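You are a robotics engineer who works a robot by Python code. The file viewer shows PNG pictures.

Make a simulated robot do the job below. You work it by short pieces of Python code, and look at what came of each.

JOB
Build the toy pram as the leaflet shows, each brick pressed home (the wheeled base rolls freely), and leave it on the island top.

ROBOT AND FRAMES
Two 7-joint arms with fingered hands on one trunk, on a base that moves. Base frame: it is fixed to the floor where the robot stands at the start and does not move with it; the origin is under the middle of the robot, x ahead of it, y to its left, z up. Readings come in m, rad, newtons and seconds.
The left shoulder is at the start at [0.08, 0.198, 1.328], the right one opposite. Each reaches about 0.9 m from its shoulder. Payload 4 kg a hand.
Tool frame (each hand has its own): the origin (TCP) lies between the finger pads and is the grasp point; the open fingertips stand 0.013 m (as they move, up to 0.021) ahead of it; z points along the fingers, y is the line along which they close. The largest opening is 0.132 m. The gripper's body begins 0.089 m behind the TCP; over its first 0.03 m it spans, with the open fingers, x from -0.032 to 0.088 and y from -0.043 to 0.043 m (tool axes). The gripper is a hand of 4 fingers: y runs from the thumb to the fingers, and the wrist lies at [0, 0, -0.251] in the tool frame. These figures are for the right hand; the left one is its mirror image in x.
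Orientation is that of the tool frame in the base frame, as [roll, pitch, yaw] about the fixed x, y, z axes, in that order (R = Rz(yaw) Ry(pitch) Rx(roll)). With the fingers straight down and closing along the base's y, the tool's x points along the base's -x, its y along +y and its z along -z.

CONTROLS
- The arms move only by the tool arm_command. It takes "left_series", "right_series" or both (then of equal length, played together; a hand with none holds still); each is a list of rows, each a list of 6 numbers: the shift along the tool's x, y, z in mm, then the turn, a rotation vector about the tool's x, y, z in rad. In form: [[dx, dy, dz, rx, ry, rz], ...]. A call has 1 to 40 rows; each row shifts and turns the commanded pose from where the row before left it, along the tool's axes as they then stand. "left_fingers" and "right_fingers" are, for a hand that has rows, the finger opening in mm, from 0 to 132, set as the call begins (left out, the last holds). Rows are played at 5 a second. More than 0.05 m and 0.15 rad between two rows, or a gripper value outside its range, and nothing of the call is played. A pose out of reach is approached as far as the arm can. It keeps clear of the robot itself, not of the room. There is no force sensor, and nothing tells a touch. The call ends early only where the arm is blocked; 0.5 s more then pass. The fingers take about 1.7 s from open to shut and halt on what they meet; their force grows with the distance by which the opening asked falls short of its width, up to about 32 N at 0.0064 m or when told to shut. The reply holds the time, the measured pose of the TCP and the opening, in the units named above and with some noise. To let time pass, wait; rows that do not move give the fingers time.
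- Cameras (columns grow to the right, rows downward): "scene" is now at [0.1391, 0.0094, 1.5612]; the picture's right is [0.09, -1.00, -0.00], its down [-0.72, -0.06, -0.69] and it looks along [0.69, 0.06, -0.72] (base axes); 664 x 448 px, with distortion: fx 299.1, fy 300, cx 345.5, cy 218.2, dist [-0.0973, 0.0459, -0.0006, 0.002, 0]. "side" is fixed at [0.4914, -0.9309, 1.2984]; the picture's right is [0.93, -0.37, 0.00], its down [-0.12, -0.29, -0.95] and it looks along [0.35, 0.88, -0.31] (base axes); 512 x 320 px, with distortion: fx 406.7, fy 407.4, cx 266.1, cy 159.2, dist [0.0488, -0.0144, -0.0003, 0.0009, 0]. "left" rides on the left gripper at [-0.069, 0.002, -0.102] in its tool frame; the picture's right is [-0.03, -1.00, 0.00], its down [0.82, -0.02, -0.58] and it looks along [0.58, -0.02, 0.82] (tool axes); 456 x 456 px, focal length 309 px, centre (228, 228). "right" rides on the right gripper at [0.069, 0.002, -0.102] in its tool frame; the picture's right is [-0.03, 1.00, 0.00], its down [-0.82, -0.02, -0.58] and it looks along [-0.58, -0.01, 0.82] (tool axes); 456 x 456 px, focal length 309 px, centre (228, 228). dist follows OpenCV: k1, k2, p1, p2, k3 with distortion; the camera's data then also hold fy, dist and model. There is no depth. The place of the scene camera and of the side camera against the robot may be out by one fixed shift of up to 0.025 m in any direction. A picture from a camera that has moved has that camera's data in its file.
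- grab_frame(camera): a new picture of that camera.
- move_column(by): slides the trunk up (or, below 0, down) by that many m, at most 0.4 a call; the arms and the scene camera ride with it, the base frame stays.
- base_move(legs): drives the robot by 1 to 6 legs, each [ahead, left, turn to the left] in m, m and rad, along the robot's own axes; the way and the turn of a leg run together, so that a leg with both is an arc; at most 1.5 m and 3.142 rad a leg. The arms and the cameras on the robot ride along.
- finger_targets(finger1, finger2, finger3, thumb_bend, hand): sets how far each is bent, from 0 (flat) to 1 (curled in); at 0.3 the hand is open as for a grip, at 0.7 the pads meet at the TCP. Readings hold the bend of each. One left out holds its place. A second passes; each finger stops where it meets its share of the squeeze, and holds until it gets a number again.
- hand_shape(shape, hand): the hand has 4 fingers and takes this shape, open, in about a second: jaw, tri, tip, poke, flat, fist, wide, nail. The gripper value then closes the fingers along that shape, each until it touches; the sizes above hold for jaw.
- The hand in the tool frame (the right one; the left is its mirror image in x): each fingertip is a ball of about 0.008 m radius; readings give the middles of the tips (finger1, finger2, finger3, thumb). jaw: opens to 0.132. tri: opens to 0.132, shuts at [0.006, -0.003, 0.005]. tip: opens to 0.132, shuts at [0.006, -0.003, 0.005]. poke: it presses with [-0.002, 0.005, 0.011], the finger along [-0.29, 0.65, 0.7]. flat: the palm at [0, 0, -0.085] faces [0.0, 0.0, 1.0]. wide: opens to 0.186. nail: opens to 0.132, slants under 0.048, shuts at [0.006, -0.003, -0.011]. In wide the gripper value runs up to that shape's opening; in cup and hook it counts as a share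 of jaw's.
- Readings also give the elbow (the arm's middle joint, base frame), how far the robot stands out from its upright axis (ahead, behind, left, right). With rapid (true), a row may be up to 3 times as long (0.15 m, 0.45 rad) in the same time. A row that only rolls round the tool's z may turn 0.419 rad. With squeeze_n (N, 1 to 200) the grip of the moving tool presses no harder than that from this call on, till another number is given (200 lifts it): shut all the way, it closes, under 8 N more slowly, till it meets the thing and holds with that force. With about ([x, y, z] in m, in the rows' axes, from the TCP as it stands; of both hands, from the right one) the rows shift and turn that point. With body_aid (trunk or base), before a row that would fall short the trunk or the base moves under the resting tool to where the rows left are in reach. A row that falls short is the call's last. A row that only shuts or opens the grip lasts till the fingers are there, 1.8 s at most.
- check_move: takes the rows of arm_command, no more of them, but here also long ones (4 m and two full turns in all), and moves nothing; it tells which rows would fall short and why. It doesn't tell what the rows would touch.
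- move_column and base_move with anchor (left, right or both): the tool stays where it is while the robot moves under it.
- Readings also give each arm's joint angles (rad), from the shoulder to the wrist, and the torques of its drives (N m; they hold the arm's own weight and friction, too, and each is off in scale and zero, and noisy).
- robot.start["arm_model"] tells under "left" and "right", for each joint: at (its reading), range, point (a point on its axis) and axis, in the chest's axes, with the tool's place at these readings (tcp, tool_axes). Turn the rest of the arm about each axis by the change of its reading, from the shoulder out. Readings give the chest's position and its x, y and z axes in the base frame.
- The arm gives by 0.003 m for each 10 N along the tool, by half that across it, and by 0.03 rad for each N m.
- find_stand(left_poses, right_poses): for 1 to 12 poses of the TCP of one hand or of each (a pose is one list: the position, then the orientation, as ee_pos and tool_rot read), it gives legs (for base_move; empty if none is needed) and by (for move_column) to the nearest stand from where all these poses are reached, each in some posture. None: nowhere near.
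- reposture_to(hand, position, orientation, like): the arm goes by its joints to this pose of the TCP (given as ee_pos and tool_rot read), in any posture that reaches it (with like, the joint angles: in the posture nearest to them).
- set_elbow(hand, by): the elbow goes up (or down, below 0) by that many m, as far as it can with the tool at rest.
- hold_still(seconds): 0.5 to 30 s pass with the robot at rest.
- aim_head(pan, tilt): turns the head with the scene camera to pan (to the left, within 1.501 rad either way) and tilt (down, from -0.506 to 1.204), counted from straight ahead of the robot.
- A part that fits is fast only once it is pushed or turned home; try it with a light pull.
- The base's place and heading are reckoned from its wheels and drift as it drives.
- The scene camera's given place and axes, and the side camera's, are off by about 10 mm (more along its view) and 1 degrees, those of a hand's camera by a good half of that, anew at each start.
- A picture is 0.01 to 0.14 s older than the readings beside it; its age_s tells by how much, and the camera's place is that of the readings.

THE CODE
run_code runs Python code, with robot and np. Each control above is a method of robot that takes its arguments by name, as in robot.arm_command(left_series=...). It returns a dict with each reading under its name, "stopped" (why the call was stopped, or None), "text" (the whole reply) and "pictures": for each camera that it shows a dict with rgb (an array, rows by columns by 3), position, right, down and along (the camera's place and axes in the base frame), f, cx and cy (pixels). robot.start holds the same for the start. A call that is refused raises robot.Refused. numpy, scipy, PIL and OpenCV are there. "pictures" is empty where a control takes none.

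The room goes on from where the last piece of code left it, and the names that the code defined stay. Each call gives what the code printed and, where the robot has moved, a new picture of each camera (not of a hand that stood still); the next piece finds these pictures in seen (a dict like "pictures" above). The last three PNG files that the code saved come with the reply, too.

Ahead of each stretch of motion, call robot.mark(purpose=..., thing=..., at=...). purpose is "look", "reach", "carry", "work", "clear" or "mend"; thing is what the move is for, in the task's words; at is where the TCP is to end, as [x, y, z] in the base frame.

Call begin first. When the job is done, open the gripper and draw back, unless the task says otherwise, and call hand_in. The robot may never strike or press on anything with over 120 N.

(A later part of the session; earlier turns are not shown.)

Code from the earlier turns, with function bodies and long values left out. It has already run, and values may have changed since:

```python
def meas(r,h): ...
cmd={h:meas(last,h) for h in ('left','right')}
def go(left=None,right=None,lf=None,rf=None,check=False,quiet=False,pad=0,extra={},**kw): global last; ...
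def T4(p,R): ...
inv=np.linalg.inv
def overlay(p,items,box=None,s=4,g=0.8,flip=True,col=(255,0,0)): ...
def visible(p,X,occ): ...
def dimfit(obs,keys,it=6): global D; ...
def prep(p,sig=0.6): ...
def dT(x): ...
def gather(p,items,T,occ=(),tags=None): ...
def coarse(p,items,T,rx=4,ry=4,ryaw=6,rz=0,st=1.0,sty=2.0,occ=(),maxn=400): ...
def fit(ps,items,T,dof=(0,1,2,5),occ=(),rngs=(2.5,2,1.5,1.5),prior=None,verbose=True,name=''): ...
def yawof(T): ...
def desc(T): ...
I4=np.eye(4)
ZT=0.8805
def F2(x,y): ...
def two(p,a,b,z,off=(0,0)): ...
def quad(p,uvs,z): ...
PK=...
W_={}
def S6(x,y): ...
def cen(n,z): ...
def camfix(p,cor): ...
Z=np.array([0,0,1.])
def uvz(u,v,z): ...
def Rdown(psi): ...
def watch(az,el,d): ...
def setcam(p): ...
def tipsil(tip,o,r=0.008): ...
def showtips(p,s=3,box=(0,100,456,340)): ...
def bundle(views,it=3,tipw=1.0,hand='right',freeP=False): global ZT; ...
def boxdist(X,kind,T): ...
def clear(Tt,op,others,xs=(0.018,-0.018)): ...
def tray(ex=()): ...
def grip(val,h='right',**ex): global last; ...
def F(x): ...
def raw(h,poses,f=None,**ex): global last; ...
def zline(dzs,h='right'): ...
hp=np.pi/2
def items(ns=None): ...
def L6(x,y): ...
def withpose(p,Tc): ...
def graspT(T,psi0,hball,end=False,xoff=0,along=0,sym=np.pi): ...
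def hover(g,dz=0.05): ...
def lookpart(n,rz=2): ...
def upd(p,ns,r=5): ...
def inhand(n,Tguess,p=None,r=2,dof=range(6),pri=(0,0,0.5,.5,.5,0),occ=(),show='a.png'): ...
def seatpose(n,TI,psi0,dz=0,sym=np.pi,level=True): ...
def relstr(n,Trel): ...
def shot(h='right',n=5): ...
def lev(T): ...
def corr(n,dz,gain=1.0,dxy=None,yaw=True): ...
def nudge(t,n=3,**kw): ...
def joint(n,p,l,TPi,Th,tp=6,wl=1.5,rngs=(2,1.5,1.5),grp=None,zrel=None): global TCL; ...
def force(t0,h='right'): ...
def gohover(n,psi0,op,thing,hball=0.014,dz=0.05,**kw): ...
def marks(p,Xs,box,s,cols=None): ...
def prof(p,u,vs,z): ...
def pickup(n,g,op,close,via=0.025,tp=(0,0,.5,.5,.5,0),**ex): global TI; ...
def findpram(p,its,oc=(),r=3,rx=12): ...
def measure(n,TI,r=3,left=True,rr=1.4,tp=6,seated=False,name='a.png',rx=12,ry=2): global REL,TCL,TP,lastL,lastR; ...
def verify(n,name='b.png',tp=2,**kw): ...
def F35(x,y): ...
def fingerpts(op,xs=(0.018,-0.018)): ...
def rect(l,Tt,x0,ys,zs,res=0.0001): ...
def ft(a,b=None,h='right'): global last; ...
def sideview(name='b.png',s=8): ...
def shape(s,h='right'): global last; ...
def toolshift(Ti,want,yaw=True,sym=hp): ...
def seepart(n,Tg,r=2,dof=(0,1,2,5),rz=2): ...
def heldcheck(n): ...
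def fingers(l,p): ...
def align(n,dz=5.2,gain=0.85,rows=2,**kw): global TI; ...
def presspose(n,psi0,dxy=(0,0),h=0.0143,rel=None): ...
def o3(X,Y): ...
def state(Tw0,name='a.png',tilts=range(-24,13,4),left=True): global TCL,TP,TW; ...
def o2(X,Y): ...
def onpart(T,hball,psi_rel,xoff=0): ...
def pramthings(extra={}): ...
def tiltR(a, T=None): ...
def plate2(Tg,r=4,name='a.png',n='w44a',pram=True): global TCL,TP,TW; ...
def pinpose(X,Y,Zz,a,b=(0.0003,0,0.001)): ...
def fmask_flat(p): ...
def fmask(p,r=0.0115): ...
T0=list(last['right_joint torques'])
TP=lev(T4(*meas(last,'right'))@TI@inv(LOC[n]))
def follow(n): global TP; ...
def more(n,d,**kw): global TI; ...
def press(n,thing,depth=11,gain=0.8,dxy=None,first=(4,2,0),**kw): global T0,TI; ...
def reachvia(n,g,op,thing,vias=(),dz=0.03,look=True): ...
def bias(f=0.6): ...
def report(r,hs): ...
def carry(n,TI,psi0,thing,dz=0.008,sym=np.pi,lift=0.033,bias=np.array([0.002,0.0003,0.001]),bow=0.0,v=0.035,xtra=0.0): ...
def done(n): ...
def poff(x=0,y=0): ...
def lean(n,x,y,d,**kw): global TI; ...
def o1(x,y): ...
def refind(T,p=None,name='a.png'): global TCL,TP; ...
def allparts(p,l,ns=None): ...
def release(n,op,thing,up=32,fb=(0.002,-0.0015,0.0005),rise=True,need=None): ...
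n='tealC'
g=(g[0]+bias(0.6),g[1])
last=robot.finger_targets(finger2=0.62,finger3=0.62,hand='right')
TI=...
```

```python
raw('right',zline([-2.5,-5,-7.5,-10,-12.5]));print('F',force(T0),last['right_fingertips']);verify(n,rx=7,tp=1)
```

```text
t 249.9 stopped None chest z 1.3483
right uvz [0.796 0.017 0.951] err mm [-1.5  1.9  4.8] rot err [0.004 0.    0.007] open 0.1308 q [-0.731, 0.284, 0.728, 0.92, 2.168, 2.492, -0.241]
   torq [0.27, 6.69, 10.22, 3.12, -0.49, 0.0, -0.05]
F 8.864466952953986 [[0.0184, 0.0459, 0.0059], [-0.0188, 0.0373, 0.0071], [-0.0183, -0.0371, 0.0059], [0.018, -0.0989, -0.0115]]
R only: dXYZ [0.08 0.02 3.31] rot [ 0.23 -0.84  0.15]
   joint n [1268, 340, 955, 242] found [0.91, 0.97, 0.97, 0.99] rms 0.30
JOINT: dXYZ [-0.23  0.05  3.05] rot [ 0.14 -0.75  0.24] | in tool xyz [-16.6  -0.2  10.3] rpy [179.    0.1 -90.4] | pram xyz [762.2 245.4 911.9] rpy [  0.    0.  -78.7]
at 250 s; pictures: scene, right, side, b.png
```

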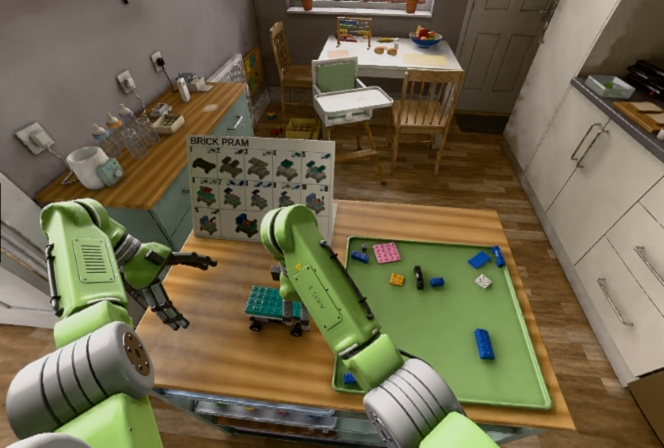

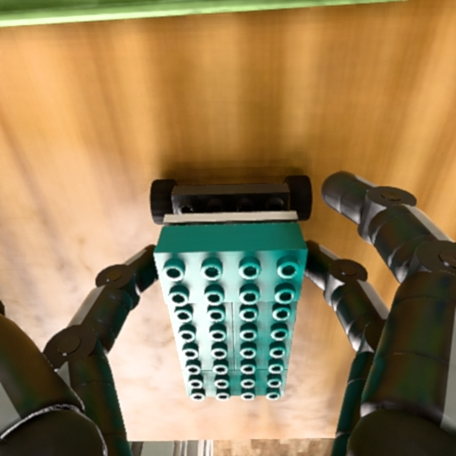

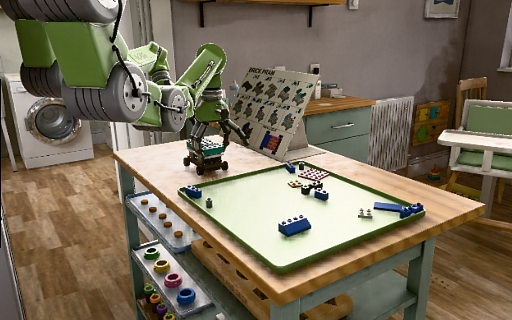

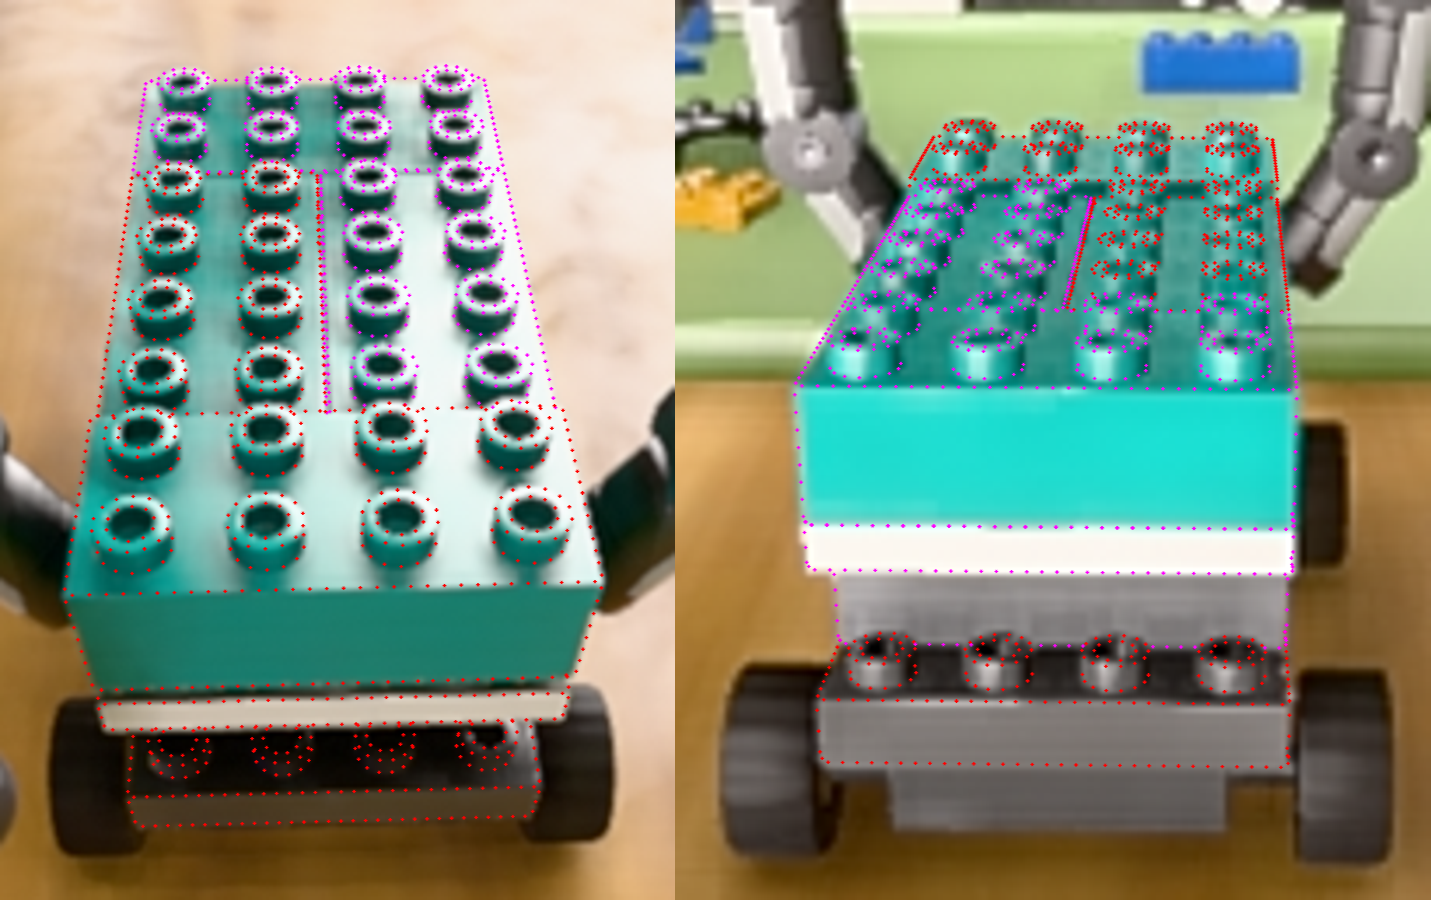

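```python
p0,R0=cmd['right'];pm=meas(last,'right')[0];t=pm+np.array([0.0015,-0.0015,0.0005])
robot.mark(purpose='mend',thing='last teal 2x4 brick',at=F(pm+[0,0,0.011]))
raw('right',[(p0+(t-p0)*f,R0) for f in (0.7,1,1)],f=74);print(last['right_fingertips'])
raw('right',[(t+Z*z*1e-3+TP[:3,0]*x*1e-3,R0) for x,z in ((0.3,4),(0.7,9),(1.0,11.3))])
grip(42)
TI=inv(T4(*meas(last,'right')))@TP@REL;TI=measure(n,TI,rx=3,tp=1)
```

```text
t 250.9 stopped None chest z 1.3484
right uvz [0.796 0.016 0.951] err mm [-0.8  0.9 -0.1] rot err [-0.004 -0.     0.005] open 0.0736 q [-0.733, 0.283, 0.737, 0.911, 2.154, 2.505, -0.25]
   torq [0.48, 9.9, 15.85, 4.95, -0.33, 0.3, -0.11]
[[0.0175, 0.0429, 0.0058], [-0.0178, 0.0408, 0.0053], [-0.0182, -0.0406, 0.0065], [0.0175, -0.048, 0.0066]]
t 251.8 stopped None chest z 1.3484
right uvz [0.795 0.016 0.962] err mm [-1.9  1.7 -0.7] rot err [-0.004 -0.     0.005] open 0.0757 q [-0.733, 0.274, 0.778, 0.897, 2.121, 2.545, -0.283]
   torq [0.37, 9.74, 15.64, 5.31, -0.4, 0.25, -0.17]
t 253.3 stopped None chest z 1.3485
right uvz [0.795 0.016 0.962] err mm [-1.7  1.9 -0.4] rot err [-0.004 -0.     0.005] open 0.0469 q [-0.733, 0.276, 0.778, 0.895, 2.121, 2.546, -0.283]
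[[0.0185, 0.0268, 0.0044], [-0.018, 0.0384, 0.0064], [-0.0177, -0.0375, 0.0069], [0.0175, -0.0291, 0.0056]] [0.59, 0.52, 0.52, 0.57]
R only: dXYZ [0.04 0.02 3.26] rot [ 0.24 -0.59  0.14]
   joint n [1215, 359, 994, 125] found [0.92, 0.97, 0.97, 0.98] rms 0.29
JOINT: dXYZ [-0.26  0.01  3.06] rot [ 0.39 -0.39 -0.02] | in tool xyz [-17.4  -0.5  21. ] rpy [179.8   0.4 -90.1] | pram xyz [762.6 245.5 912.5] rpy [  0.    0.  -78.9]
at 253 s; pictures: scene, right, side, a.png
```

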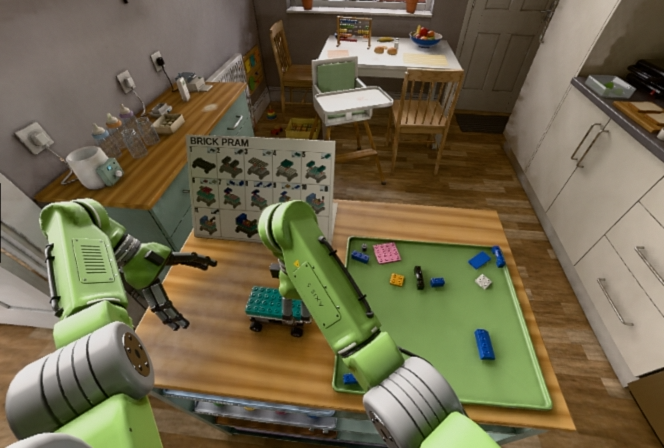

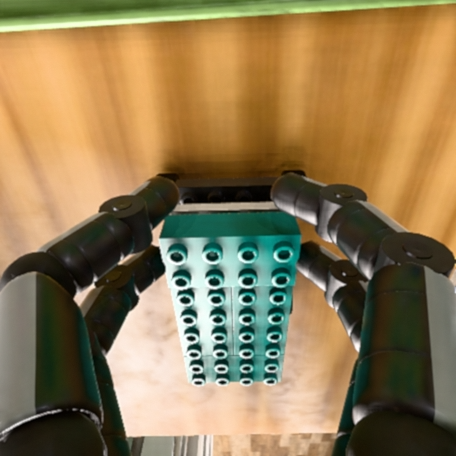

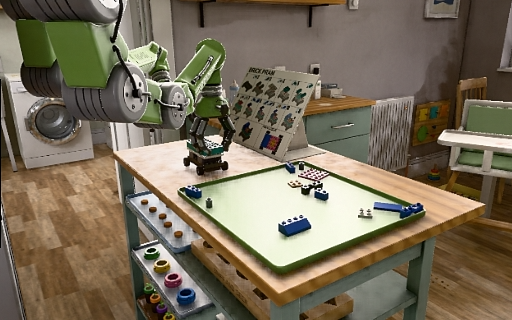

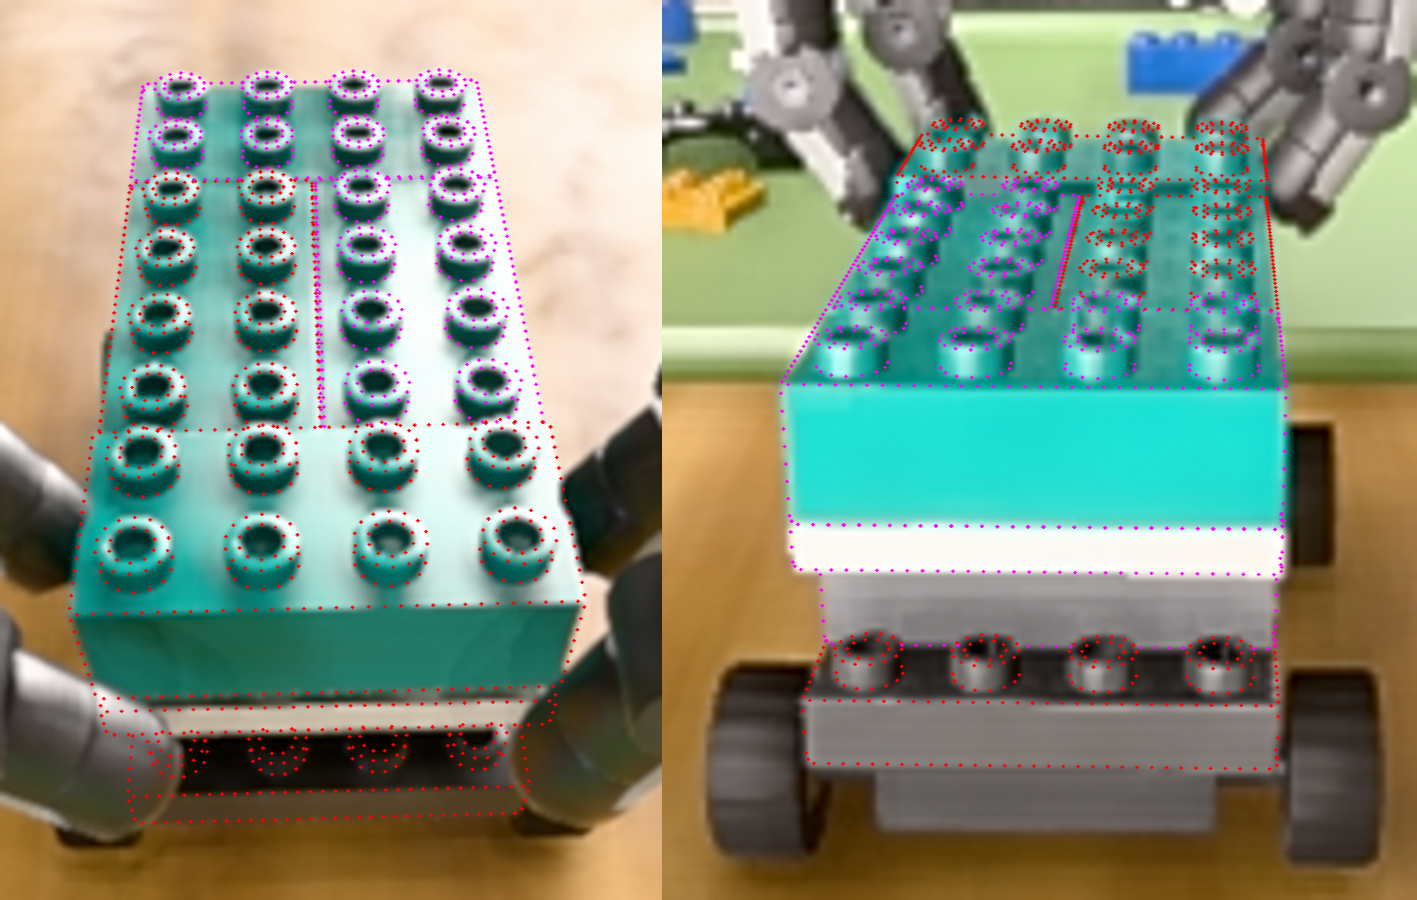

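```python
grip(30)
robot.mark(purpose='work',thing='last teal 2x4 brick',at=F(corr(n,0)[0]));T0=list(last['right_joint torques'])
raw('right',zline([-3,-6.5,-10,-13.5,-17,-20]));print('F',force(T0),last['right_fingertips']);verify(n,rx=7,tp=1)
```

```text
t 255.2 stopped None chest z 1.3484
right uvz [0.796 0.016 0.962] err mm [-1.6  1.8 -1.1] rot err [-0.004 -0.     0.005] open 0.0342 q [-0.733, 0.276, 0.777, 0.895, 2.121, 2.545, -0.283]
[[0.0184, 0.0019, -0.0028], [-0.0181, 0.0367, 0.0042], [-0.018, -0.0362, 0.0055], [0.0177, -0.009, -0.0011]] [0.75, 0.53, 0.53, 0.64]
t 256.9 stopped None chest z 1.3482
right uvz [0.796 0.018 0.954] err mm [-1.7  3.9 11.6] rot err [ 0.021 -0.002  0.005] open 0.0341 q [-0.728, 0.291, 0.721, 0.927, 2.18, 2.487, -0.239]
   torq [1.47, 2.28, 2.54, -0.02, -1.1, -0.64, -0.02]
F 21.437122929505435 [[0.0184, 0.0019, -0.0028], [-0.0177, 0.0382, 0.0051], [-0.0183, -0.0353, 0.0042], [0.0177, -0.0092, -0.0001]]
R only: dXYZ [-0.49  0.08 -0.19] rot [0.24 0.84 0.07]
   joint n [1063, 276, 961, 113] found [0.97, 0.97, 0.97, 0.98] rms 0.30
JOINT: dXYZ [-0.46  0.15 -0.11] rot [ 0.39  1.   -0.04] | in tool xyz [-17.8   0.6  16.8] rpy [179.9   0.1 -90. ] | pram xyz [761.4 248.  912.3] rpy [  0.    0.  -78.9]
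at 257 s; pictures: scene, right, side, b.png
```

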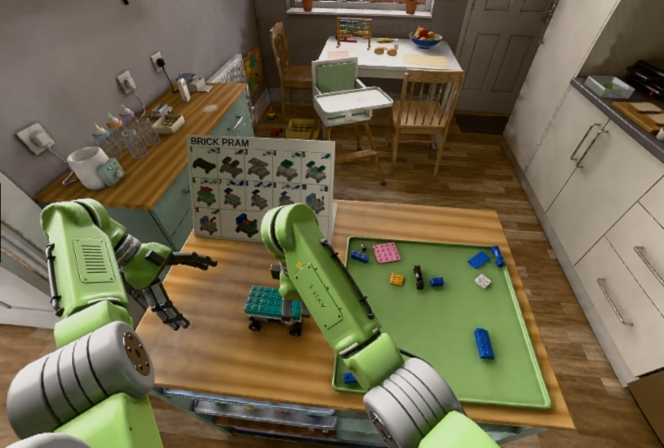

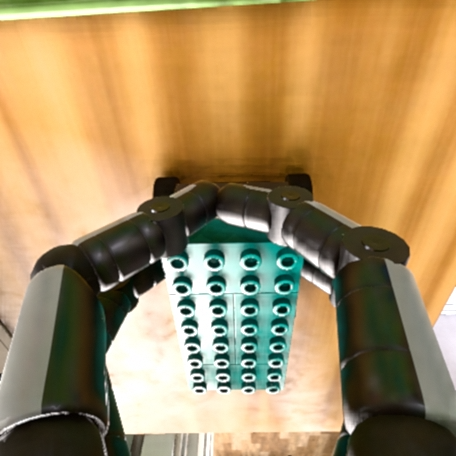

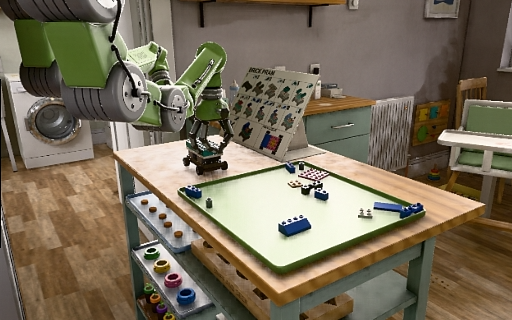

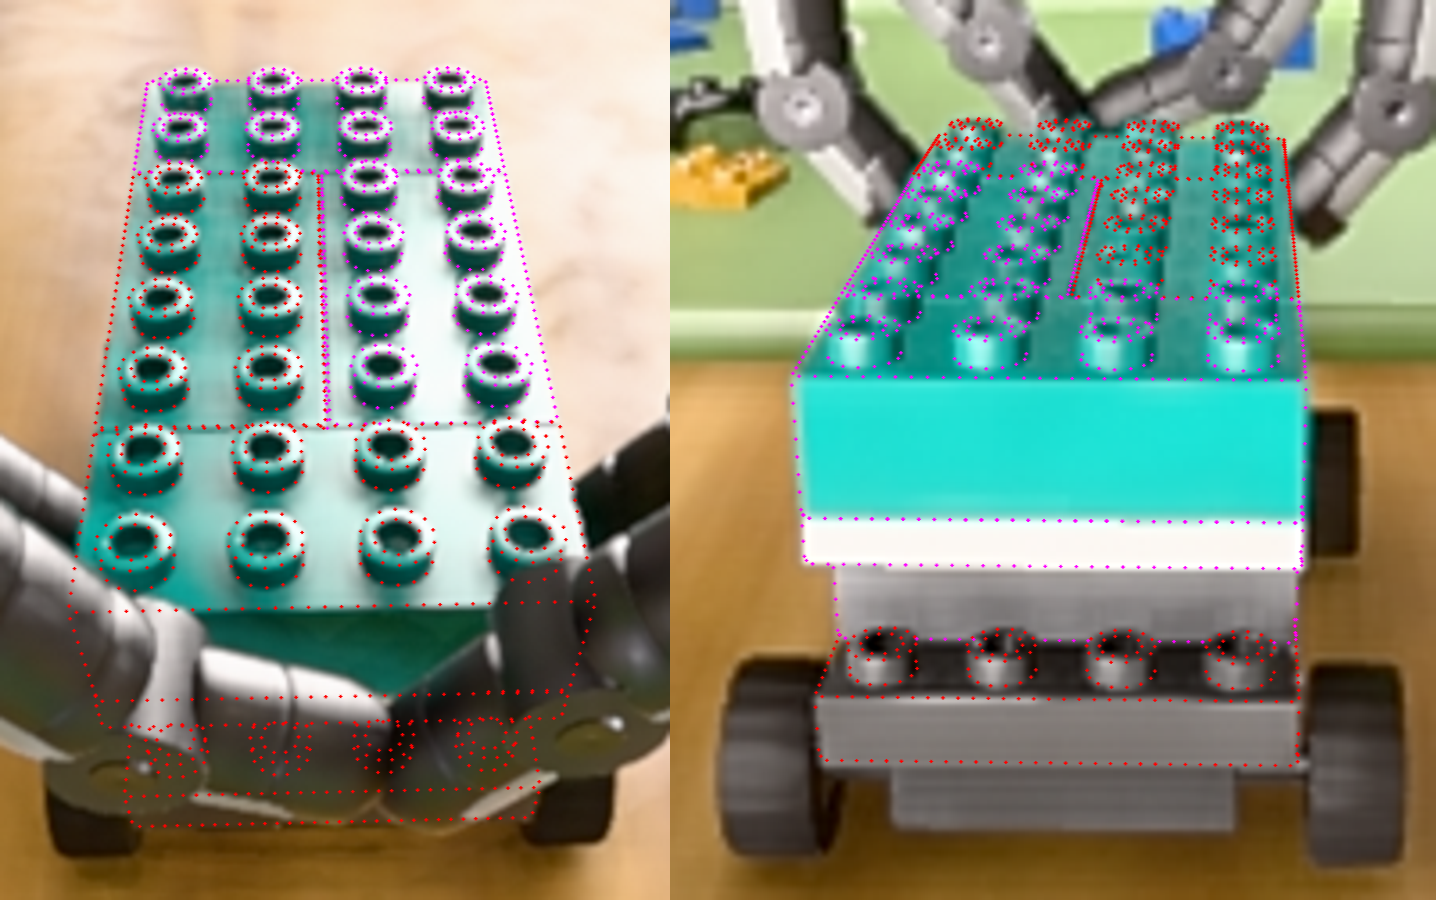

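```python
if release(n,82,'last teal 2x4 brick',up=34,fb=(0.0017,-0.002,0.001)): verify(n,rx=6,tp=1)
```

```text
t 257.8 stopped None chest z 1.3478
right uvz [0.797 0.018 0.956] err mm [-0.6  2.   0.8] rot err [ 0.001 -0.     0.005] open 0.0337 q [-0.735, 0.291, 0.742, 0.906, 2.147, 2.517, -0.257]
   torq [0.06, 8.53, 14.16, 4.2, -0.4, 0.27, -0.03]
t 259.5 stopped None chest z 1.3479
right uvz [0.795 0.017 0.955] err mm [-2.7  0.8 -1.1] rot err [-0.002  0.     0.006] open 0.0826 q [-0.737, 0.286, 0.747, 0.906, 2.14, 2.52, -0.26]
   torq [1.25, 9.68, 16.53, 5.28, -0.36, 0.26, -0.13]
tips [ 47.9  49.8 -49.3 -49.3]
t 260.6 stopped None chest z 1.3479
right uvz [0.796 0.018 0.989] err mm [-1.1  2.  -1. ] rot err [-0.002  0.     0.006] open 0.0826 q [-0.735, 0.283, 0.867, 0.838, 2.046, 2.635, -0.356]
   torq [0.96, 10.7, 15.66, 5.03, -0.37, 0.28, -0.13]
R only: dXYZ [-0.08 -0.02 -0.05] rot [-0.11 -0.27  0.12]
   joint n [1350, 404, 1030, 200] found [0.92, 0.98, 0.98, 0.98] rms 0.28
JOINT: dXYZ [-0.18 -0.03 -0.11] rot [-0.19 -0.14  0.18] | in tool xyz [-18.6   0.2  50.9] rpy [180.   -0.2 -90.3] | pram xyz [762.2 248.7 913. ] rpy [  0.    0.  -78.8]
at 261 s; pictures: scene, right, side, b.png
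```

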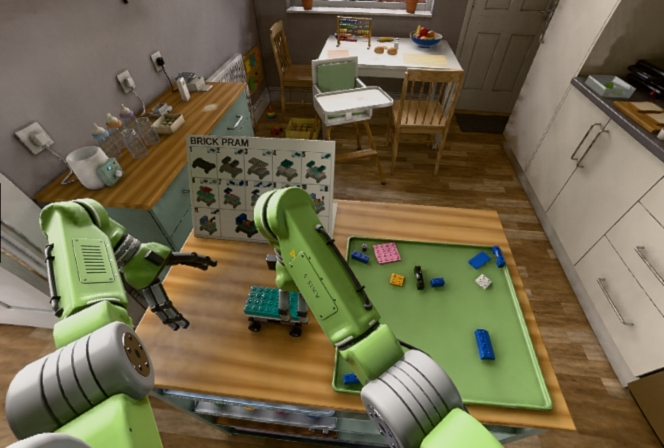

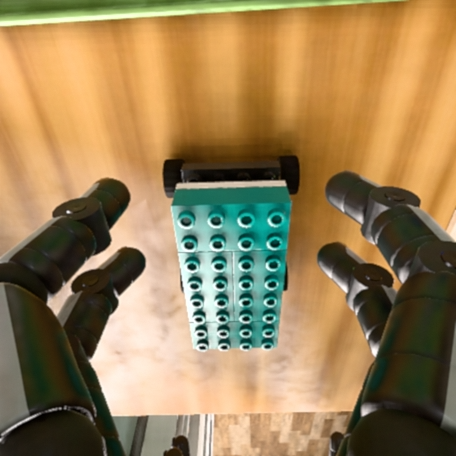

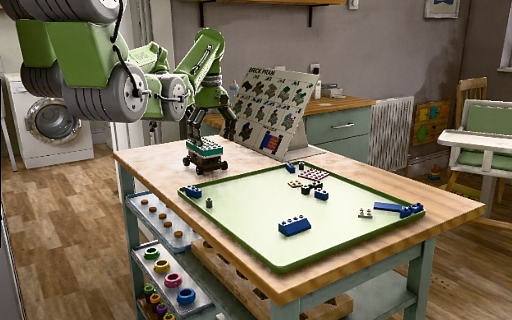

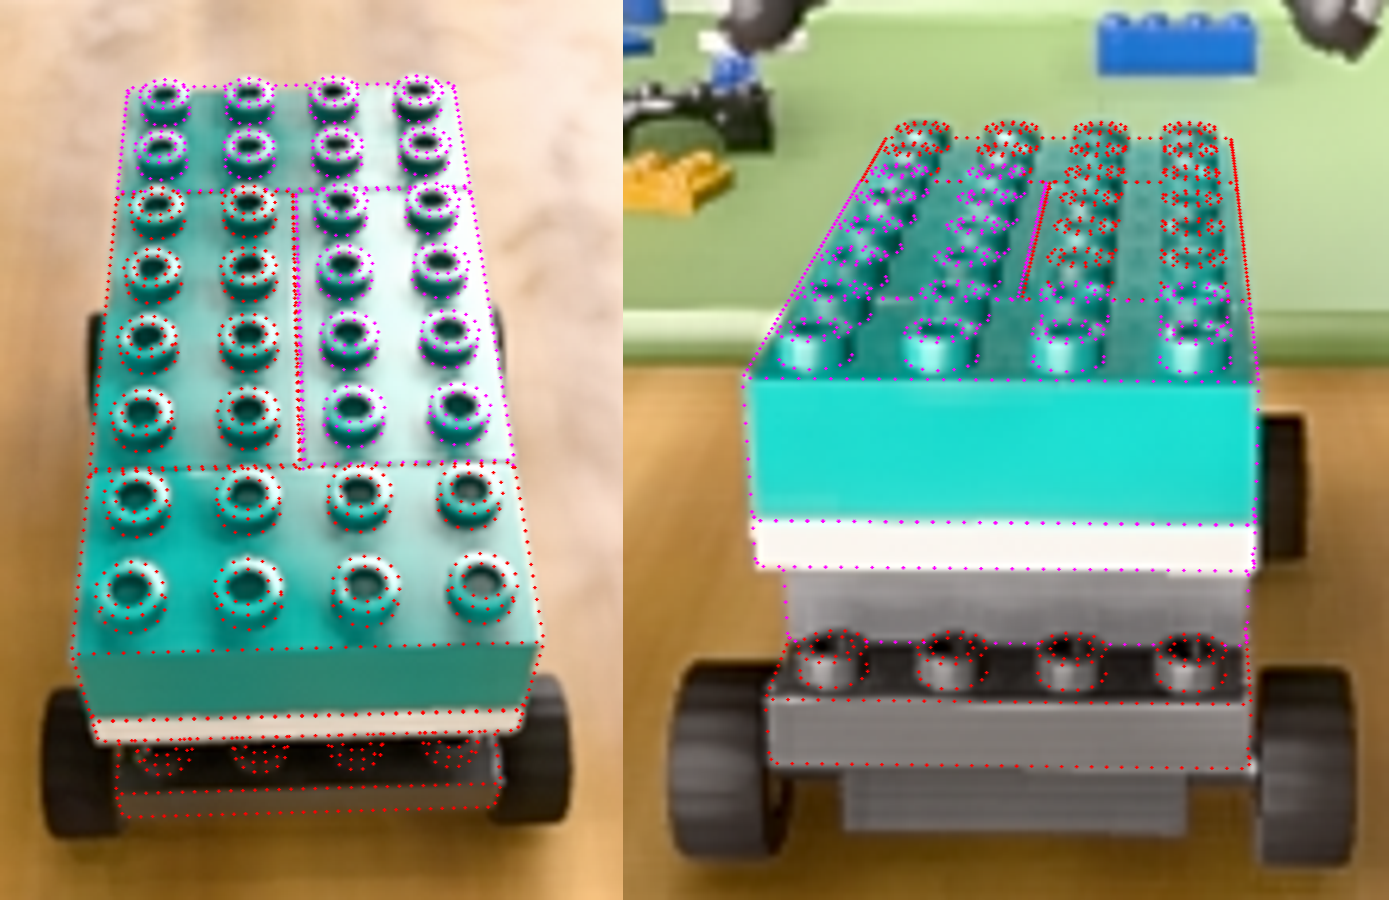

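```python
done(n);n='pink'
g=graspT(W_[n],np.radians(16),0.025,xoff=-0.0185,sym=hp);print(clear(T4(*g),0.062,tray([n])))
p0,R0=cmd['right']
res=reachvia(n,g,62,'pink 4x4 plate',[(uvz(0.87,-0.06,p0[2]-0.002),Rdown(np.radians(62)))],dz=0.025)
```

```text
built ['base', 'greyA', 'greyB', 'w44a', 'w44b', 'tealD', 'tealB', 'tealA', 'tealC']
[(10.9, 'b13a'), (18.5, 'cylA'), (27.7, 'karch')]
(12, 'every row is in reach')
path clear (15.3, 'tealC')
t 263.5 stopped None chest z 1.3428
right uvz [ 0.993 -0.181  0.939] err mm [-1.6  1.  -0.6] rot err [-0.003  0.001  0.004] open 0.0613 q [-0.248, 0.852, 0.164, 0.733, 2.381, 2.175, 0.754]
pink xyz [1026.3   36.9  886.1] rpy [  0.    0.  -61.6] n 689 rms 0.35 found 0.99
 was xyz [1026.7   37.8  884.9] rpy [  0.    0.  -61.5]
at 263 s; pictures: scene, right, side, a.png
```

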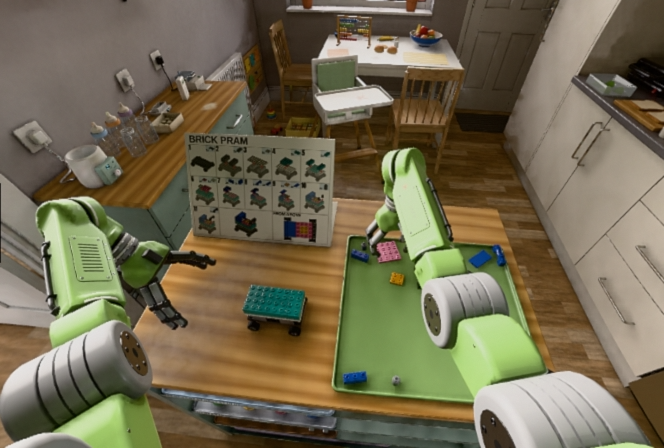

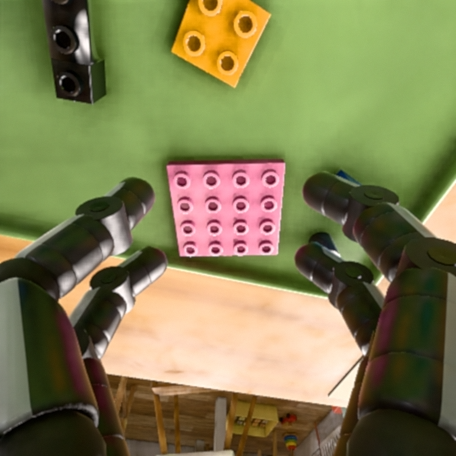

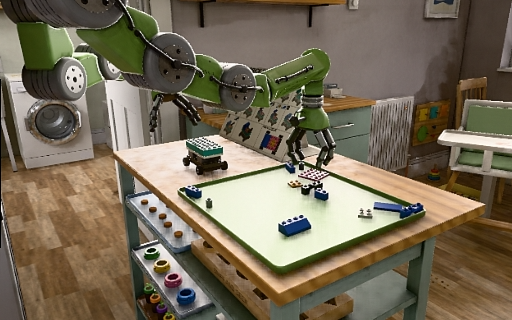

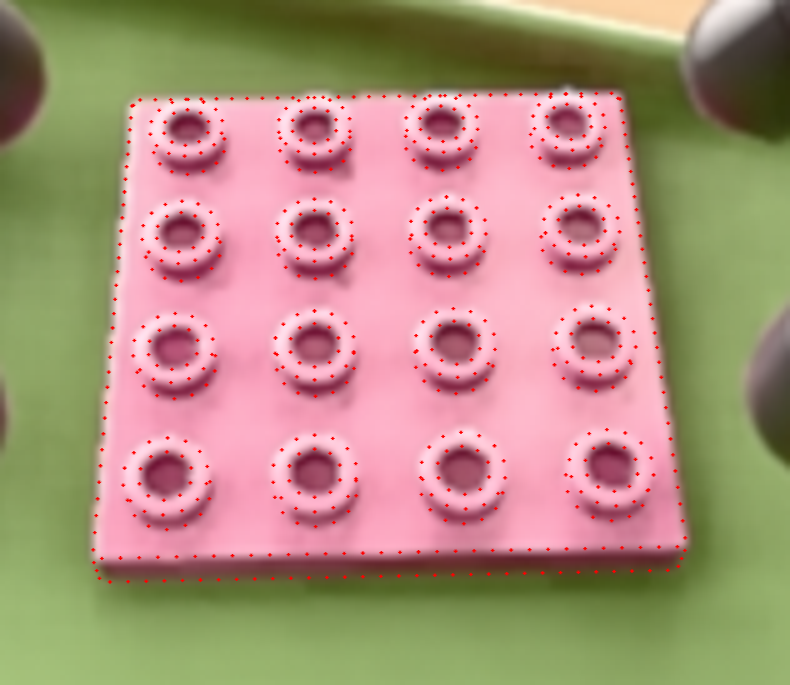

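```python
p,T=res;T[2,3]=ZT+0.0004;W_[n]=T;upd(p,['yel','karch'],3)
g=graspT(T,np.radians(16),0.0248,xoff=-0.0185,sym=hp);g=(g[0]+bias(0.6)+[0,0,0.0003],g[1])
print(clear(T4(*g),0.062,tray([n])))
go(right=[g],v=0.015)
p,T,Ti=seepart(n,W_[n]);W_[n]=T
```

```text
yel xyz [947.   -7.1 884.9] rpy [  0.    0.  -90.4] n 175 rms 0.50 found 1.00
   was xyz [947.   -5.6 884.9] rpy [  0.    0.  -90.1]
karch xyz [967.5 -62.1 884.9] rpy [ 0.   0.  16.7] n 126 rms 0.40 found 0.83
   was xyz [966.1 -63.  884.9] rpy [ 0.   0.  17.5]
[(12.1, 'b13a'), (19.6, 'cylA'), (25.9, 'karch')]
t 265.5 stopped None chest z 1.3428
right uvz [ 0.993 -0.182  0.915] err mm [-2.1  1.1 -1. ] rot err [-0.002  0.     0.006] open 0.0613 q [-0.246, 0.86, 0.112, 0.717, 2.433, 2.082, 0.805]
pink xyz [1025.6   37.6  883.6] rpy [  0.    0.  -61.5] n 680 rms 0.42 found 1.00
  in tool xyz [-19.   -0.1  31. ] rpy [-179.9   -0.1  -89.7] 0.0613
at 265 s; pictures: scene, right, side
```

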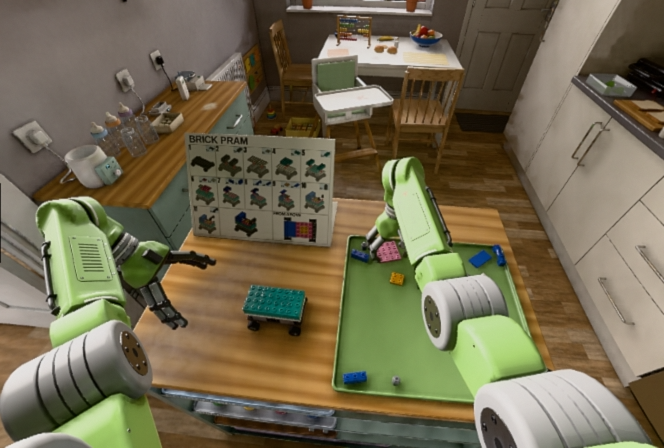

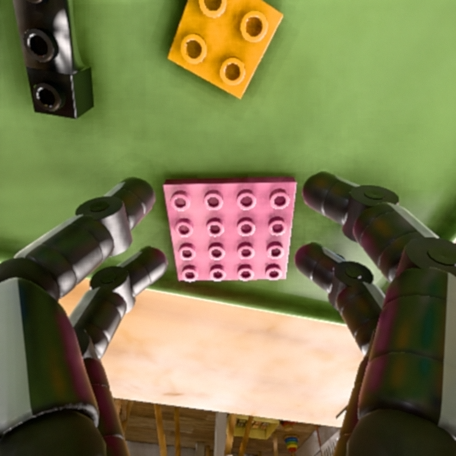

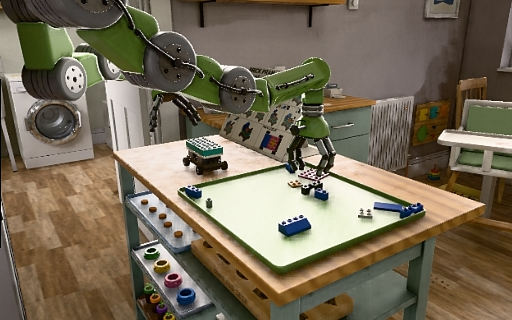

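```python
shape('flat')
p=shot();fmask(p);k=[(PK[n],I4)]
T=fit(p,k,coarse(p,k,W_[n],4,4,4,1,1,1),dof=range(6),name=n,prior=(0,0,.3,.3,.3,0));TI=inv(p['tool'])@T;print('in tool',desc(TI))
overlay(p,[(PK[n],T)],box=(130,140,340,330),s=4.5).save('a.png')
```

```text
t 266.4 None flat [[0.0176, 0.0311, 0.0165], [-0.0184, 0.023, 0.0162], [-0.0183, -0.0229, 0.0162], [0.0183, 0.0215, 0.0037]] [0.52, 0.56, 0.56, 0.71] 0.0003 z 0.9177
pink xyz [1024.8   39.6  886.8] rpy [ -0.5   0.5 -60.7] n 154 rms 0.35 found 0.98
in tool xyz [-17.9   0.   30.9] rpy [179.5  -0.5 -90.4]
at 266 s; pictures: scene, right, side, a.png
```

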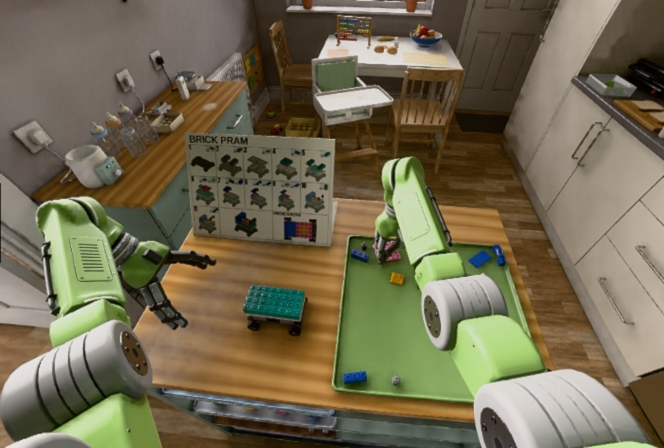

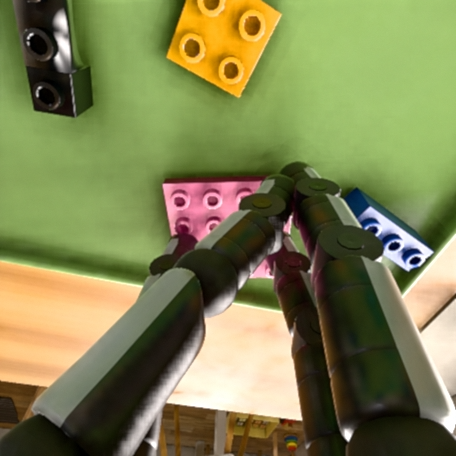

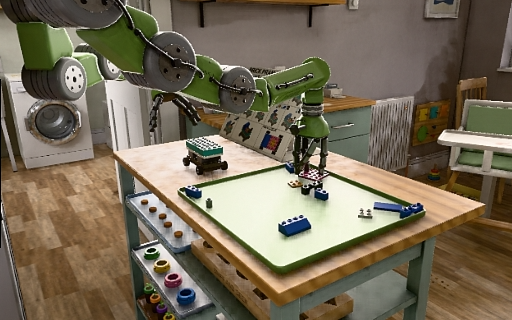

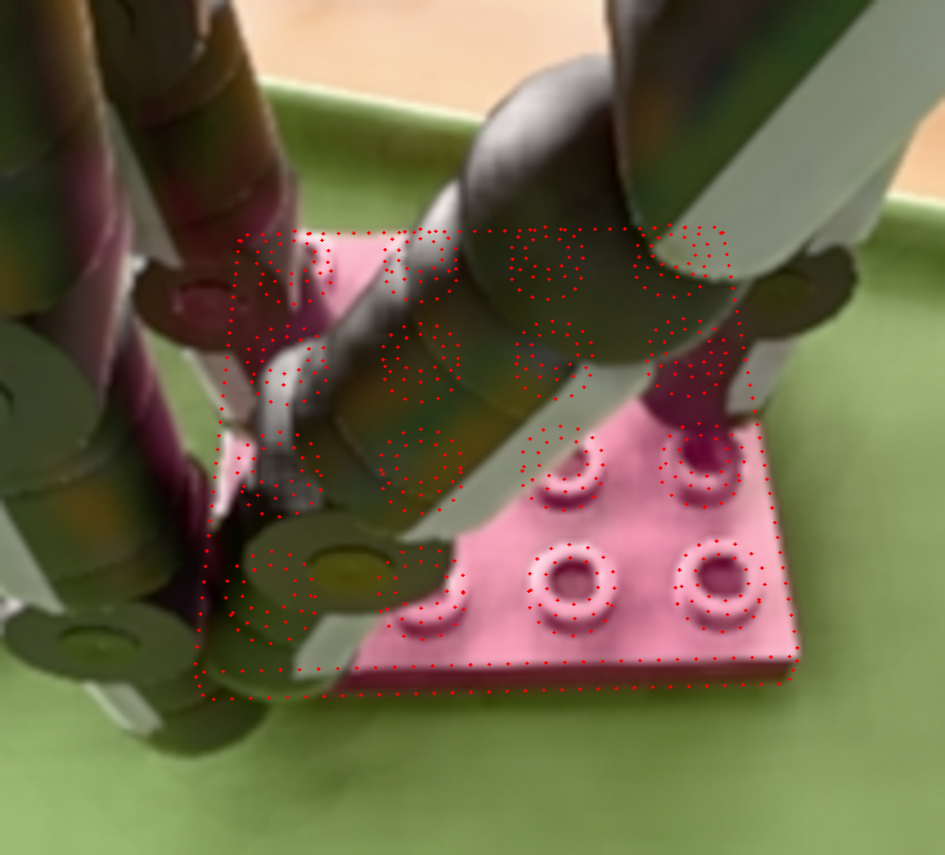

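```python
t=seatpose(n,TI,hp,0.008,hp)
robot.mark(purpose='carry',thing='pink 4x4 plate',at=F(t[0]-[0,0,0.008]))
raw('right',zline([2,5,9,17,30,42]));print(last['right_fingertips'])
p=shot();fmask(p)
T=fit(p,k,coarse(p,k,p['tool']@TI,2,2,2,2,1,1),dof=range(6),name=n,prior=(0,0,.3,.3,.3,0));Ti=inv(p['tool'])@T;print('in tool',desc(Ti))
tp_=np.array(last['right_fingertips'])
if np.abs(Ti[:3,3]-TI[:3,3]).max()<0.002 and tp_[1,1]-tp_[2,1]>0.041:
    TI=Ti
    if carry(n,TI,hp,'pink 4x4 plate',dz=0.009,sym=hp,lift=0.006,bias=np.array([0.002,-0.0015,0.001])):
        TI=measure(n,TI,tp=2,rx=5)
```

```text
t 268.1 stopped None chest z 1.3432
right uvz [ 0.993 -0.181  0.959] err mm [-1.7  2.2  1.4] rot err [-0.001  0.001  0.007] open 0.0003 q [-0.246, 0.84, 0.215, 0.745, 2.33, 2.251, 0.702]
   torq [1.02, 13.63, 15.94, 5.06, -0.1, 0.08, -0.02]
[[0.0174, 0.0331, 0.0167], [-0.0179, 0.0214, 0.0165], [-0.0183, -0.0229, 0.0162], [0.0181, 0.0242, 0.0014]]
pink xyz [1025.8   38.3  926.3] rpy [ -0.8   0.1 -61. ] n 178 rms 0.34 found 0.99
in tool xyz [-18.6  -0.5  32.7] rpy [179.3  -0.1 -90.2]
t 271.1 stopped None chest z 1.351
right uvz [0.794 0.049 1.   ] err mm [-4.4 -0.1 -0.4] rot err [-0.002 -0.003  0.003] open 0.0003 q [-0.785, 0.377, 0.831, 0.754, 2.1, 2.566, -0.251]
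R only: dXYZ [-0.09 -1.66 10.15] rot [0.08 0.43 0.24]
   joint n [454, 172, 909, 363] found [0.91, 0.99, 0.94, 0.98] rms 0.33
JOINT: dXYZ [-0.21 -1.61  9.88] rot [0.25 0.36 0.19] | in tool xyz [-18.9  -0.4  32.6] rpy [-179.5    0.1  -90.2] | pram xyz [761.4 247.3 912.8] rpy [  0.    0.  -78.8]
at 271 s; pictures: scene, right, side, a.png
```

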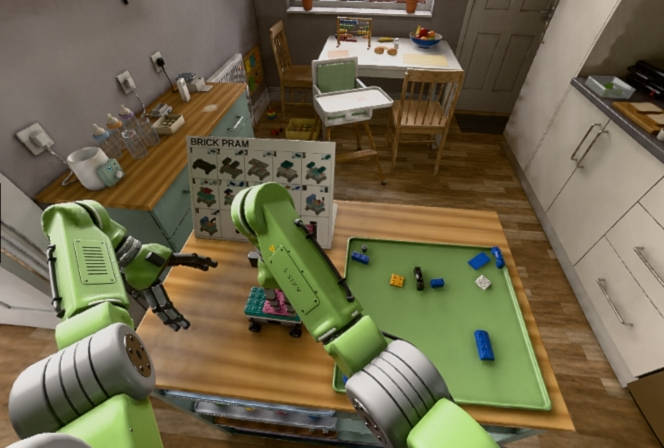

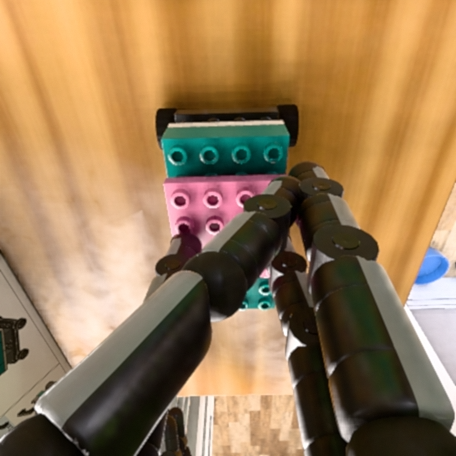

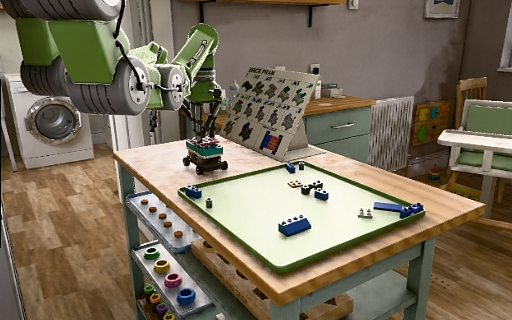

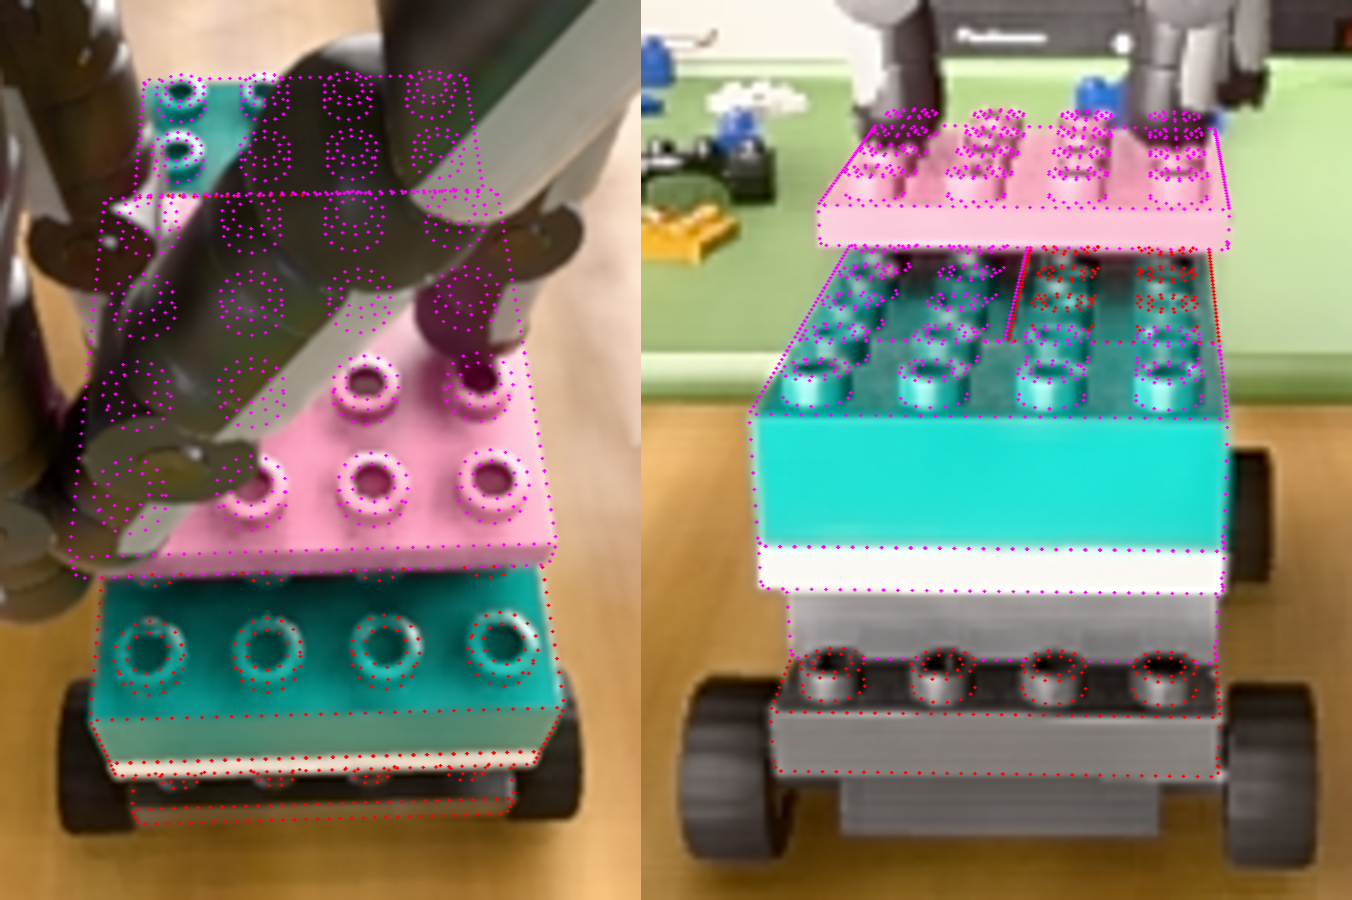

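```python
align(n,5.0,1.0,rows=3,tp=2)
```

```text
t 272.0 stopped None chest z 1.351
right uvz [0.797 0.049 0.996] err mm [-2.9  0.5  0.5] rot err [-0.002 -0.003  0.004] open 0.0003 q [-0.78, 0.386, 0.808, 0.759, 2.115, 2.546, -0.239]
   torq [1.0, 11.02, 15.94, 4.92, -0.21, 0.15, -0.07]
R only: dXYZ [0.44 0.71 6.11] rot [0.27 0.38 0.12]
   joint n [435, 172, 819, 366] found [0.9, 0.99, 0.95, 0.97] rms 0.35
JOINT: dXYZ [0.37 0.69 5.92] rot [0.25 0.39 0.17] | in tool xyz [-18.9  -0.4  32.5] rpy [-179.4    0.1  -90.3] | pram xyz [762.1 248.1 912.8] rpy [  0.    0.  -78.9]
at 272 s; pictures: scene, right, side, a.png
```

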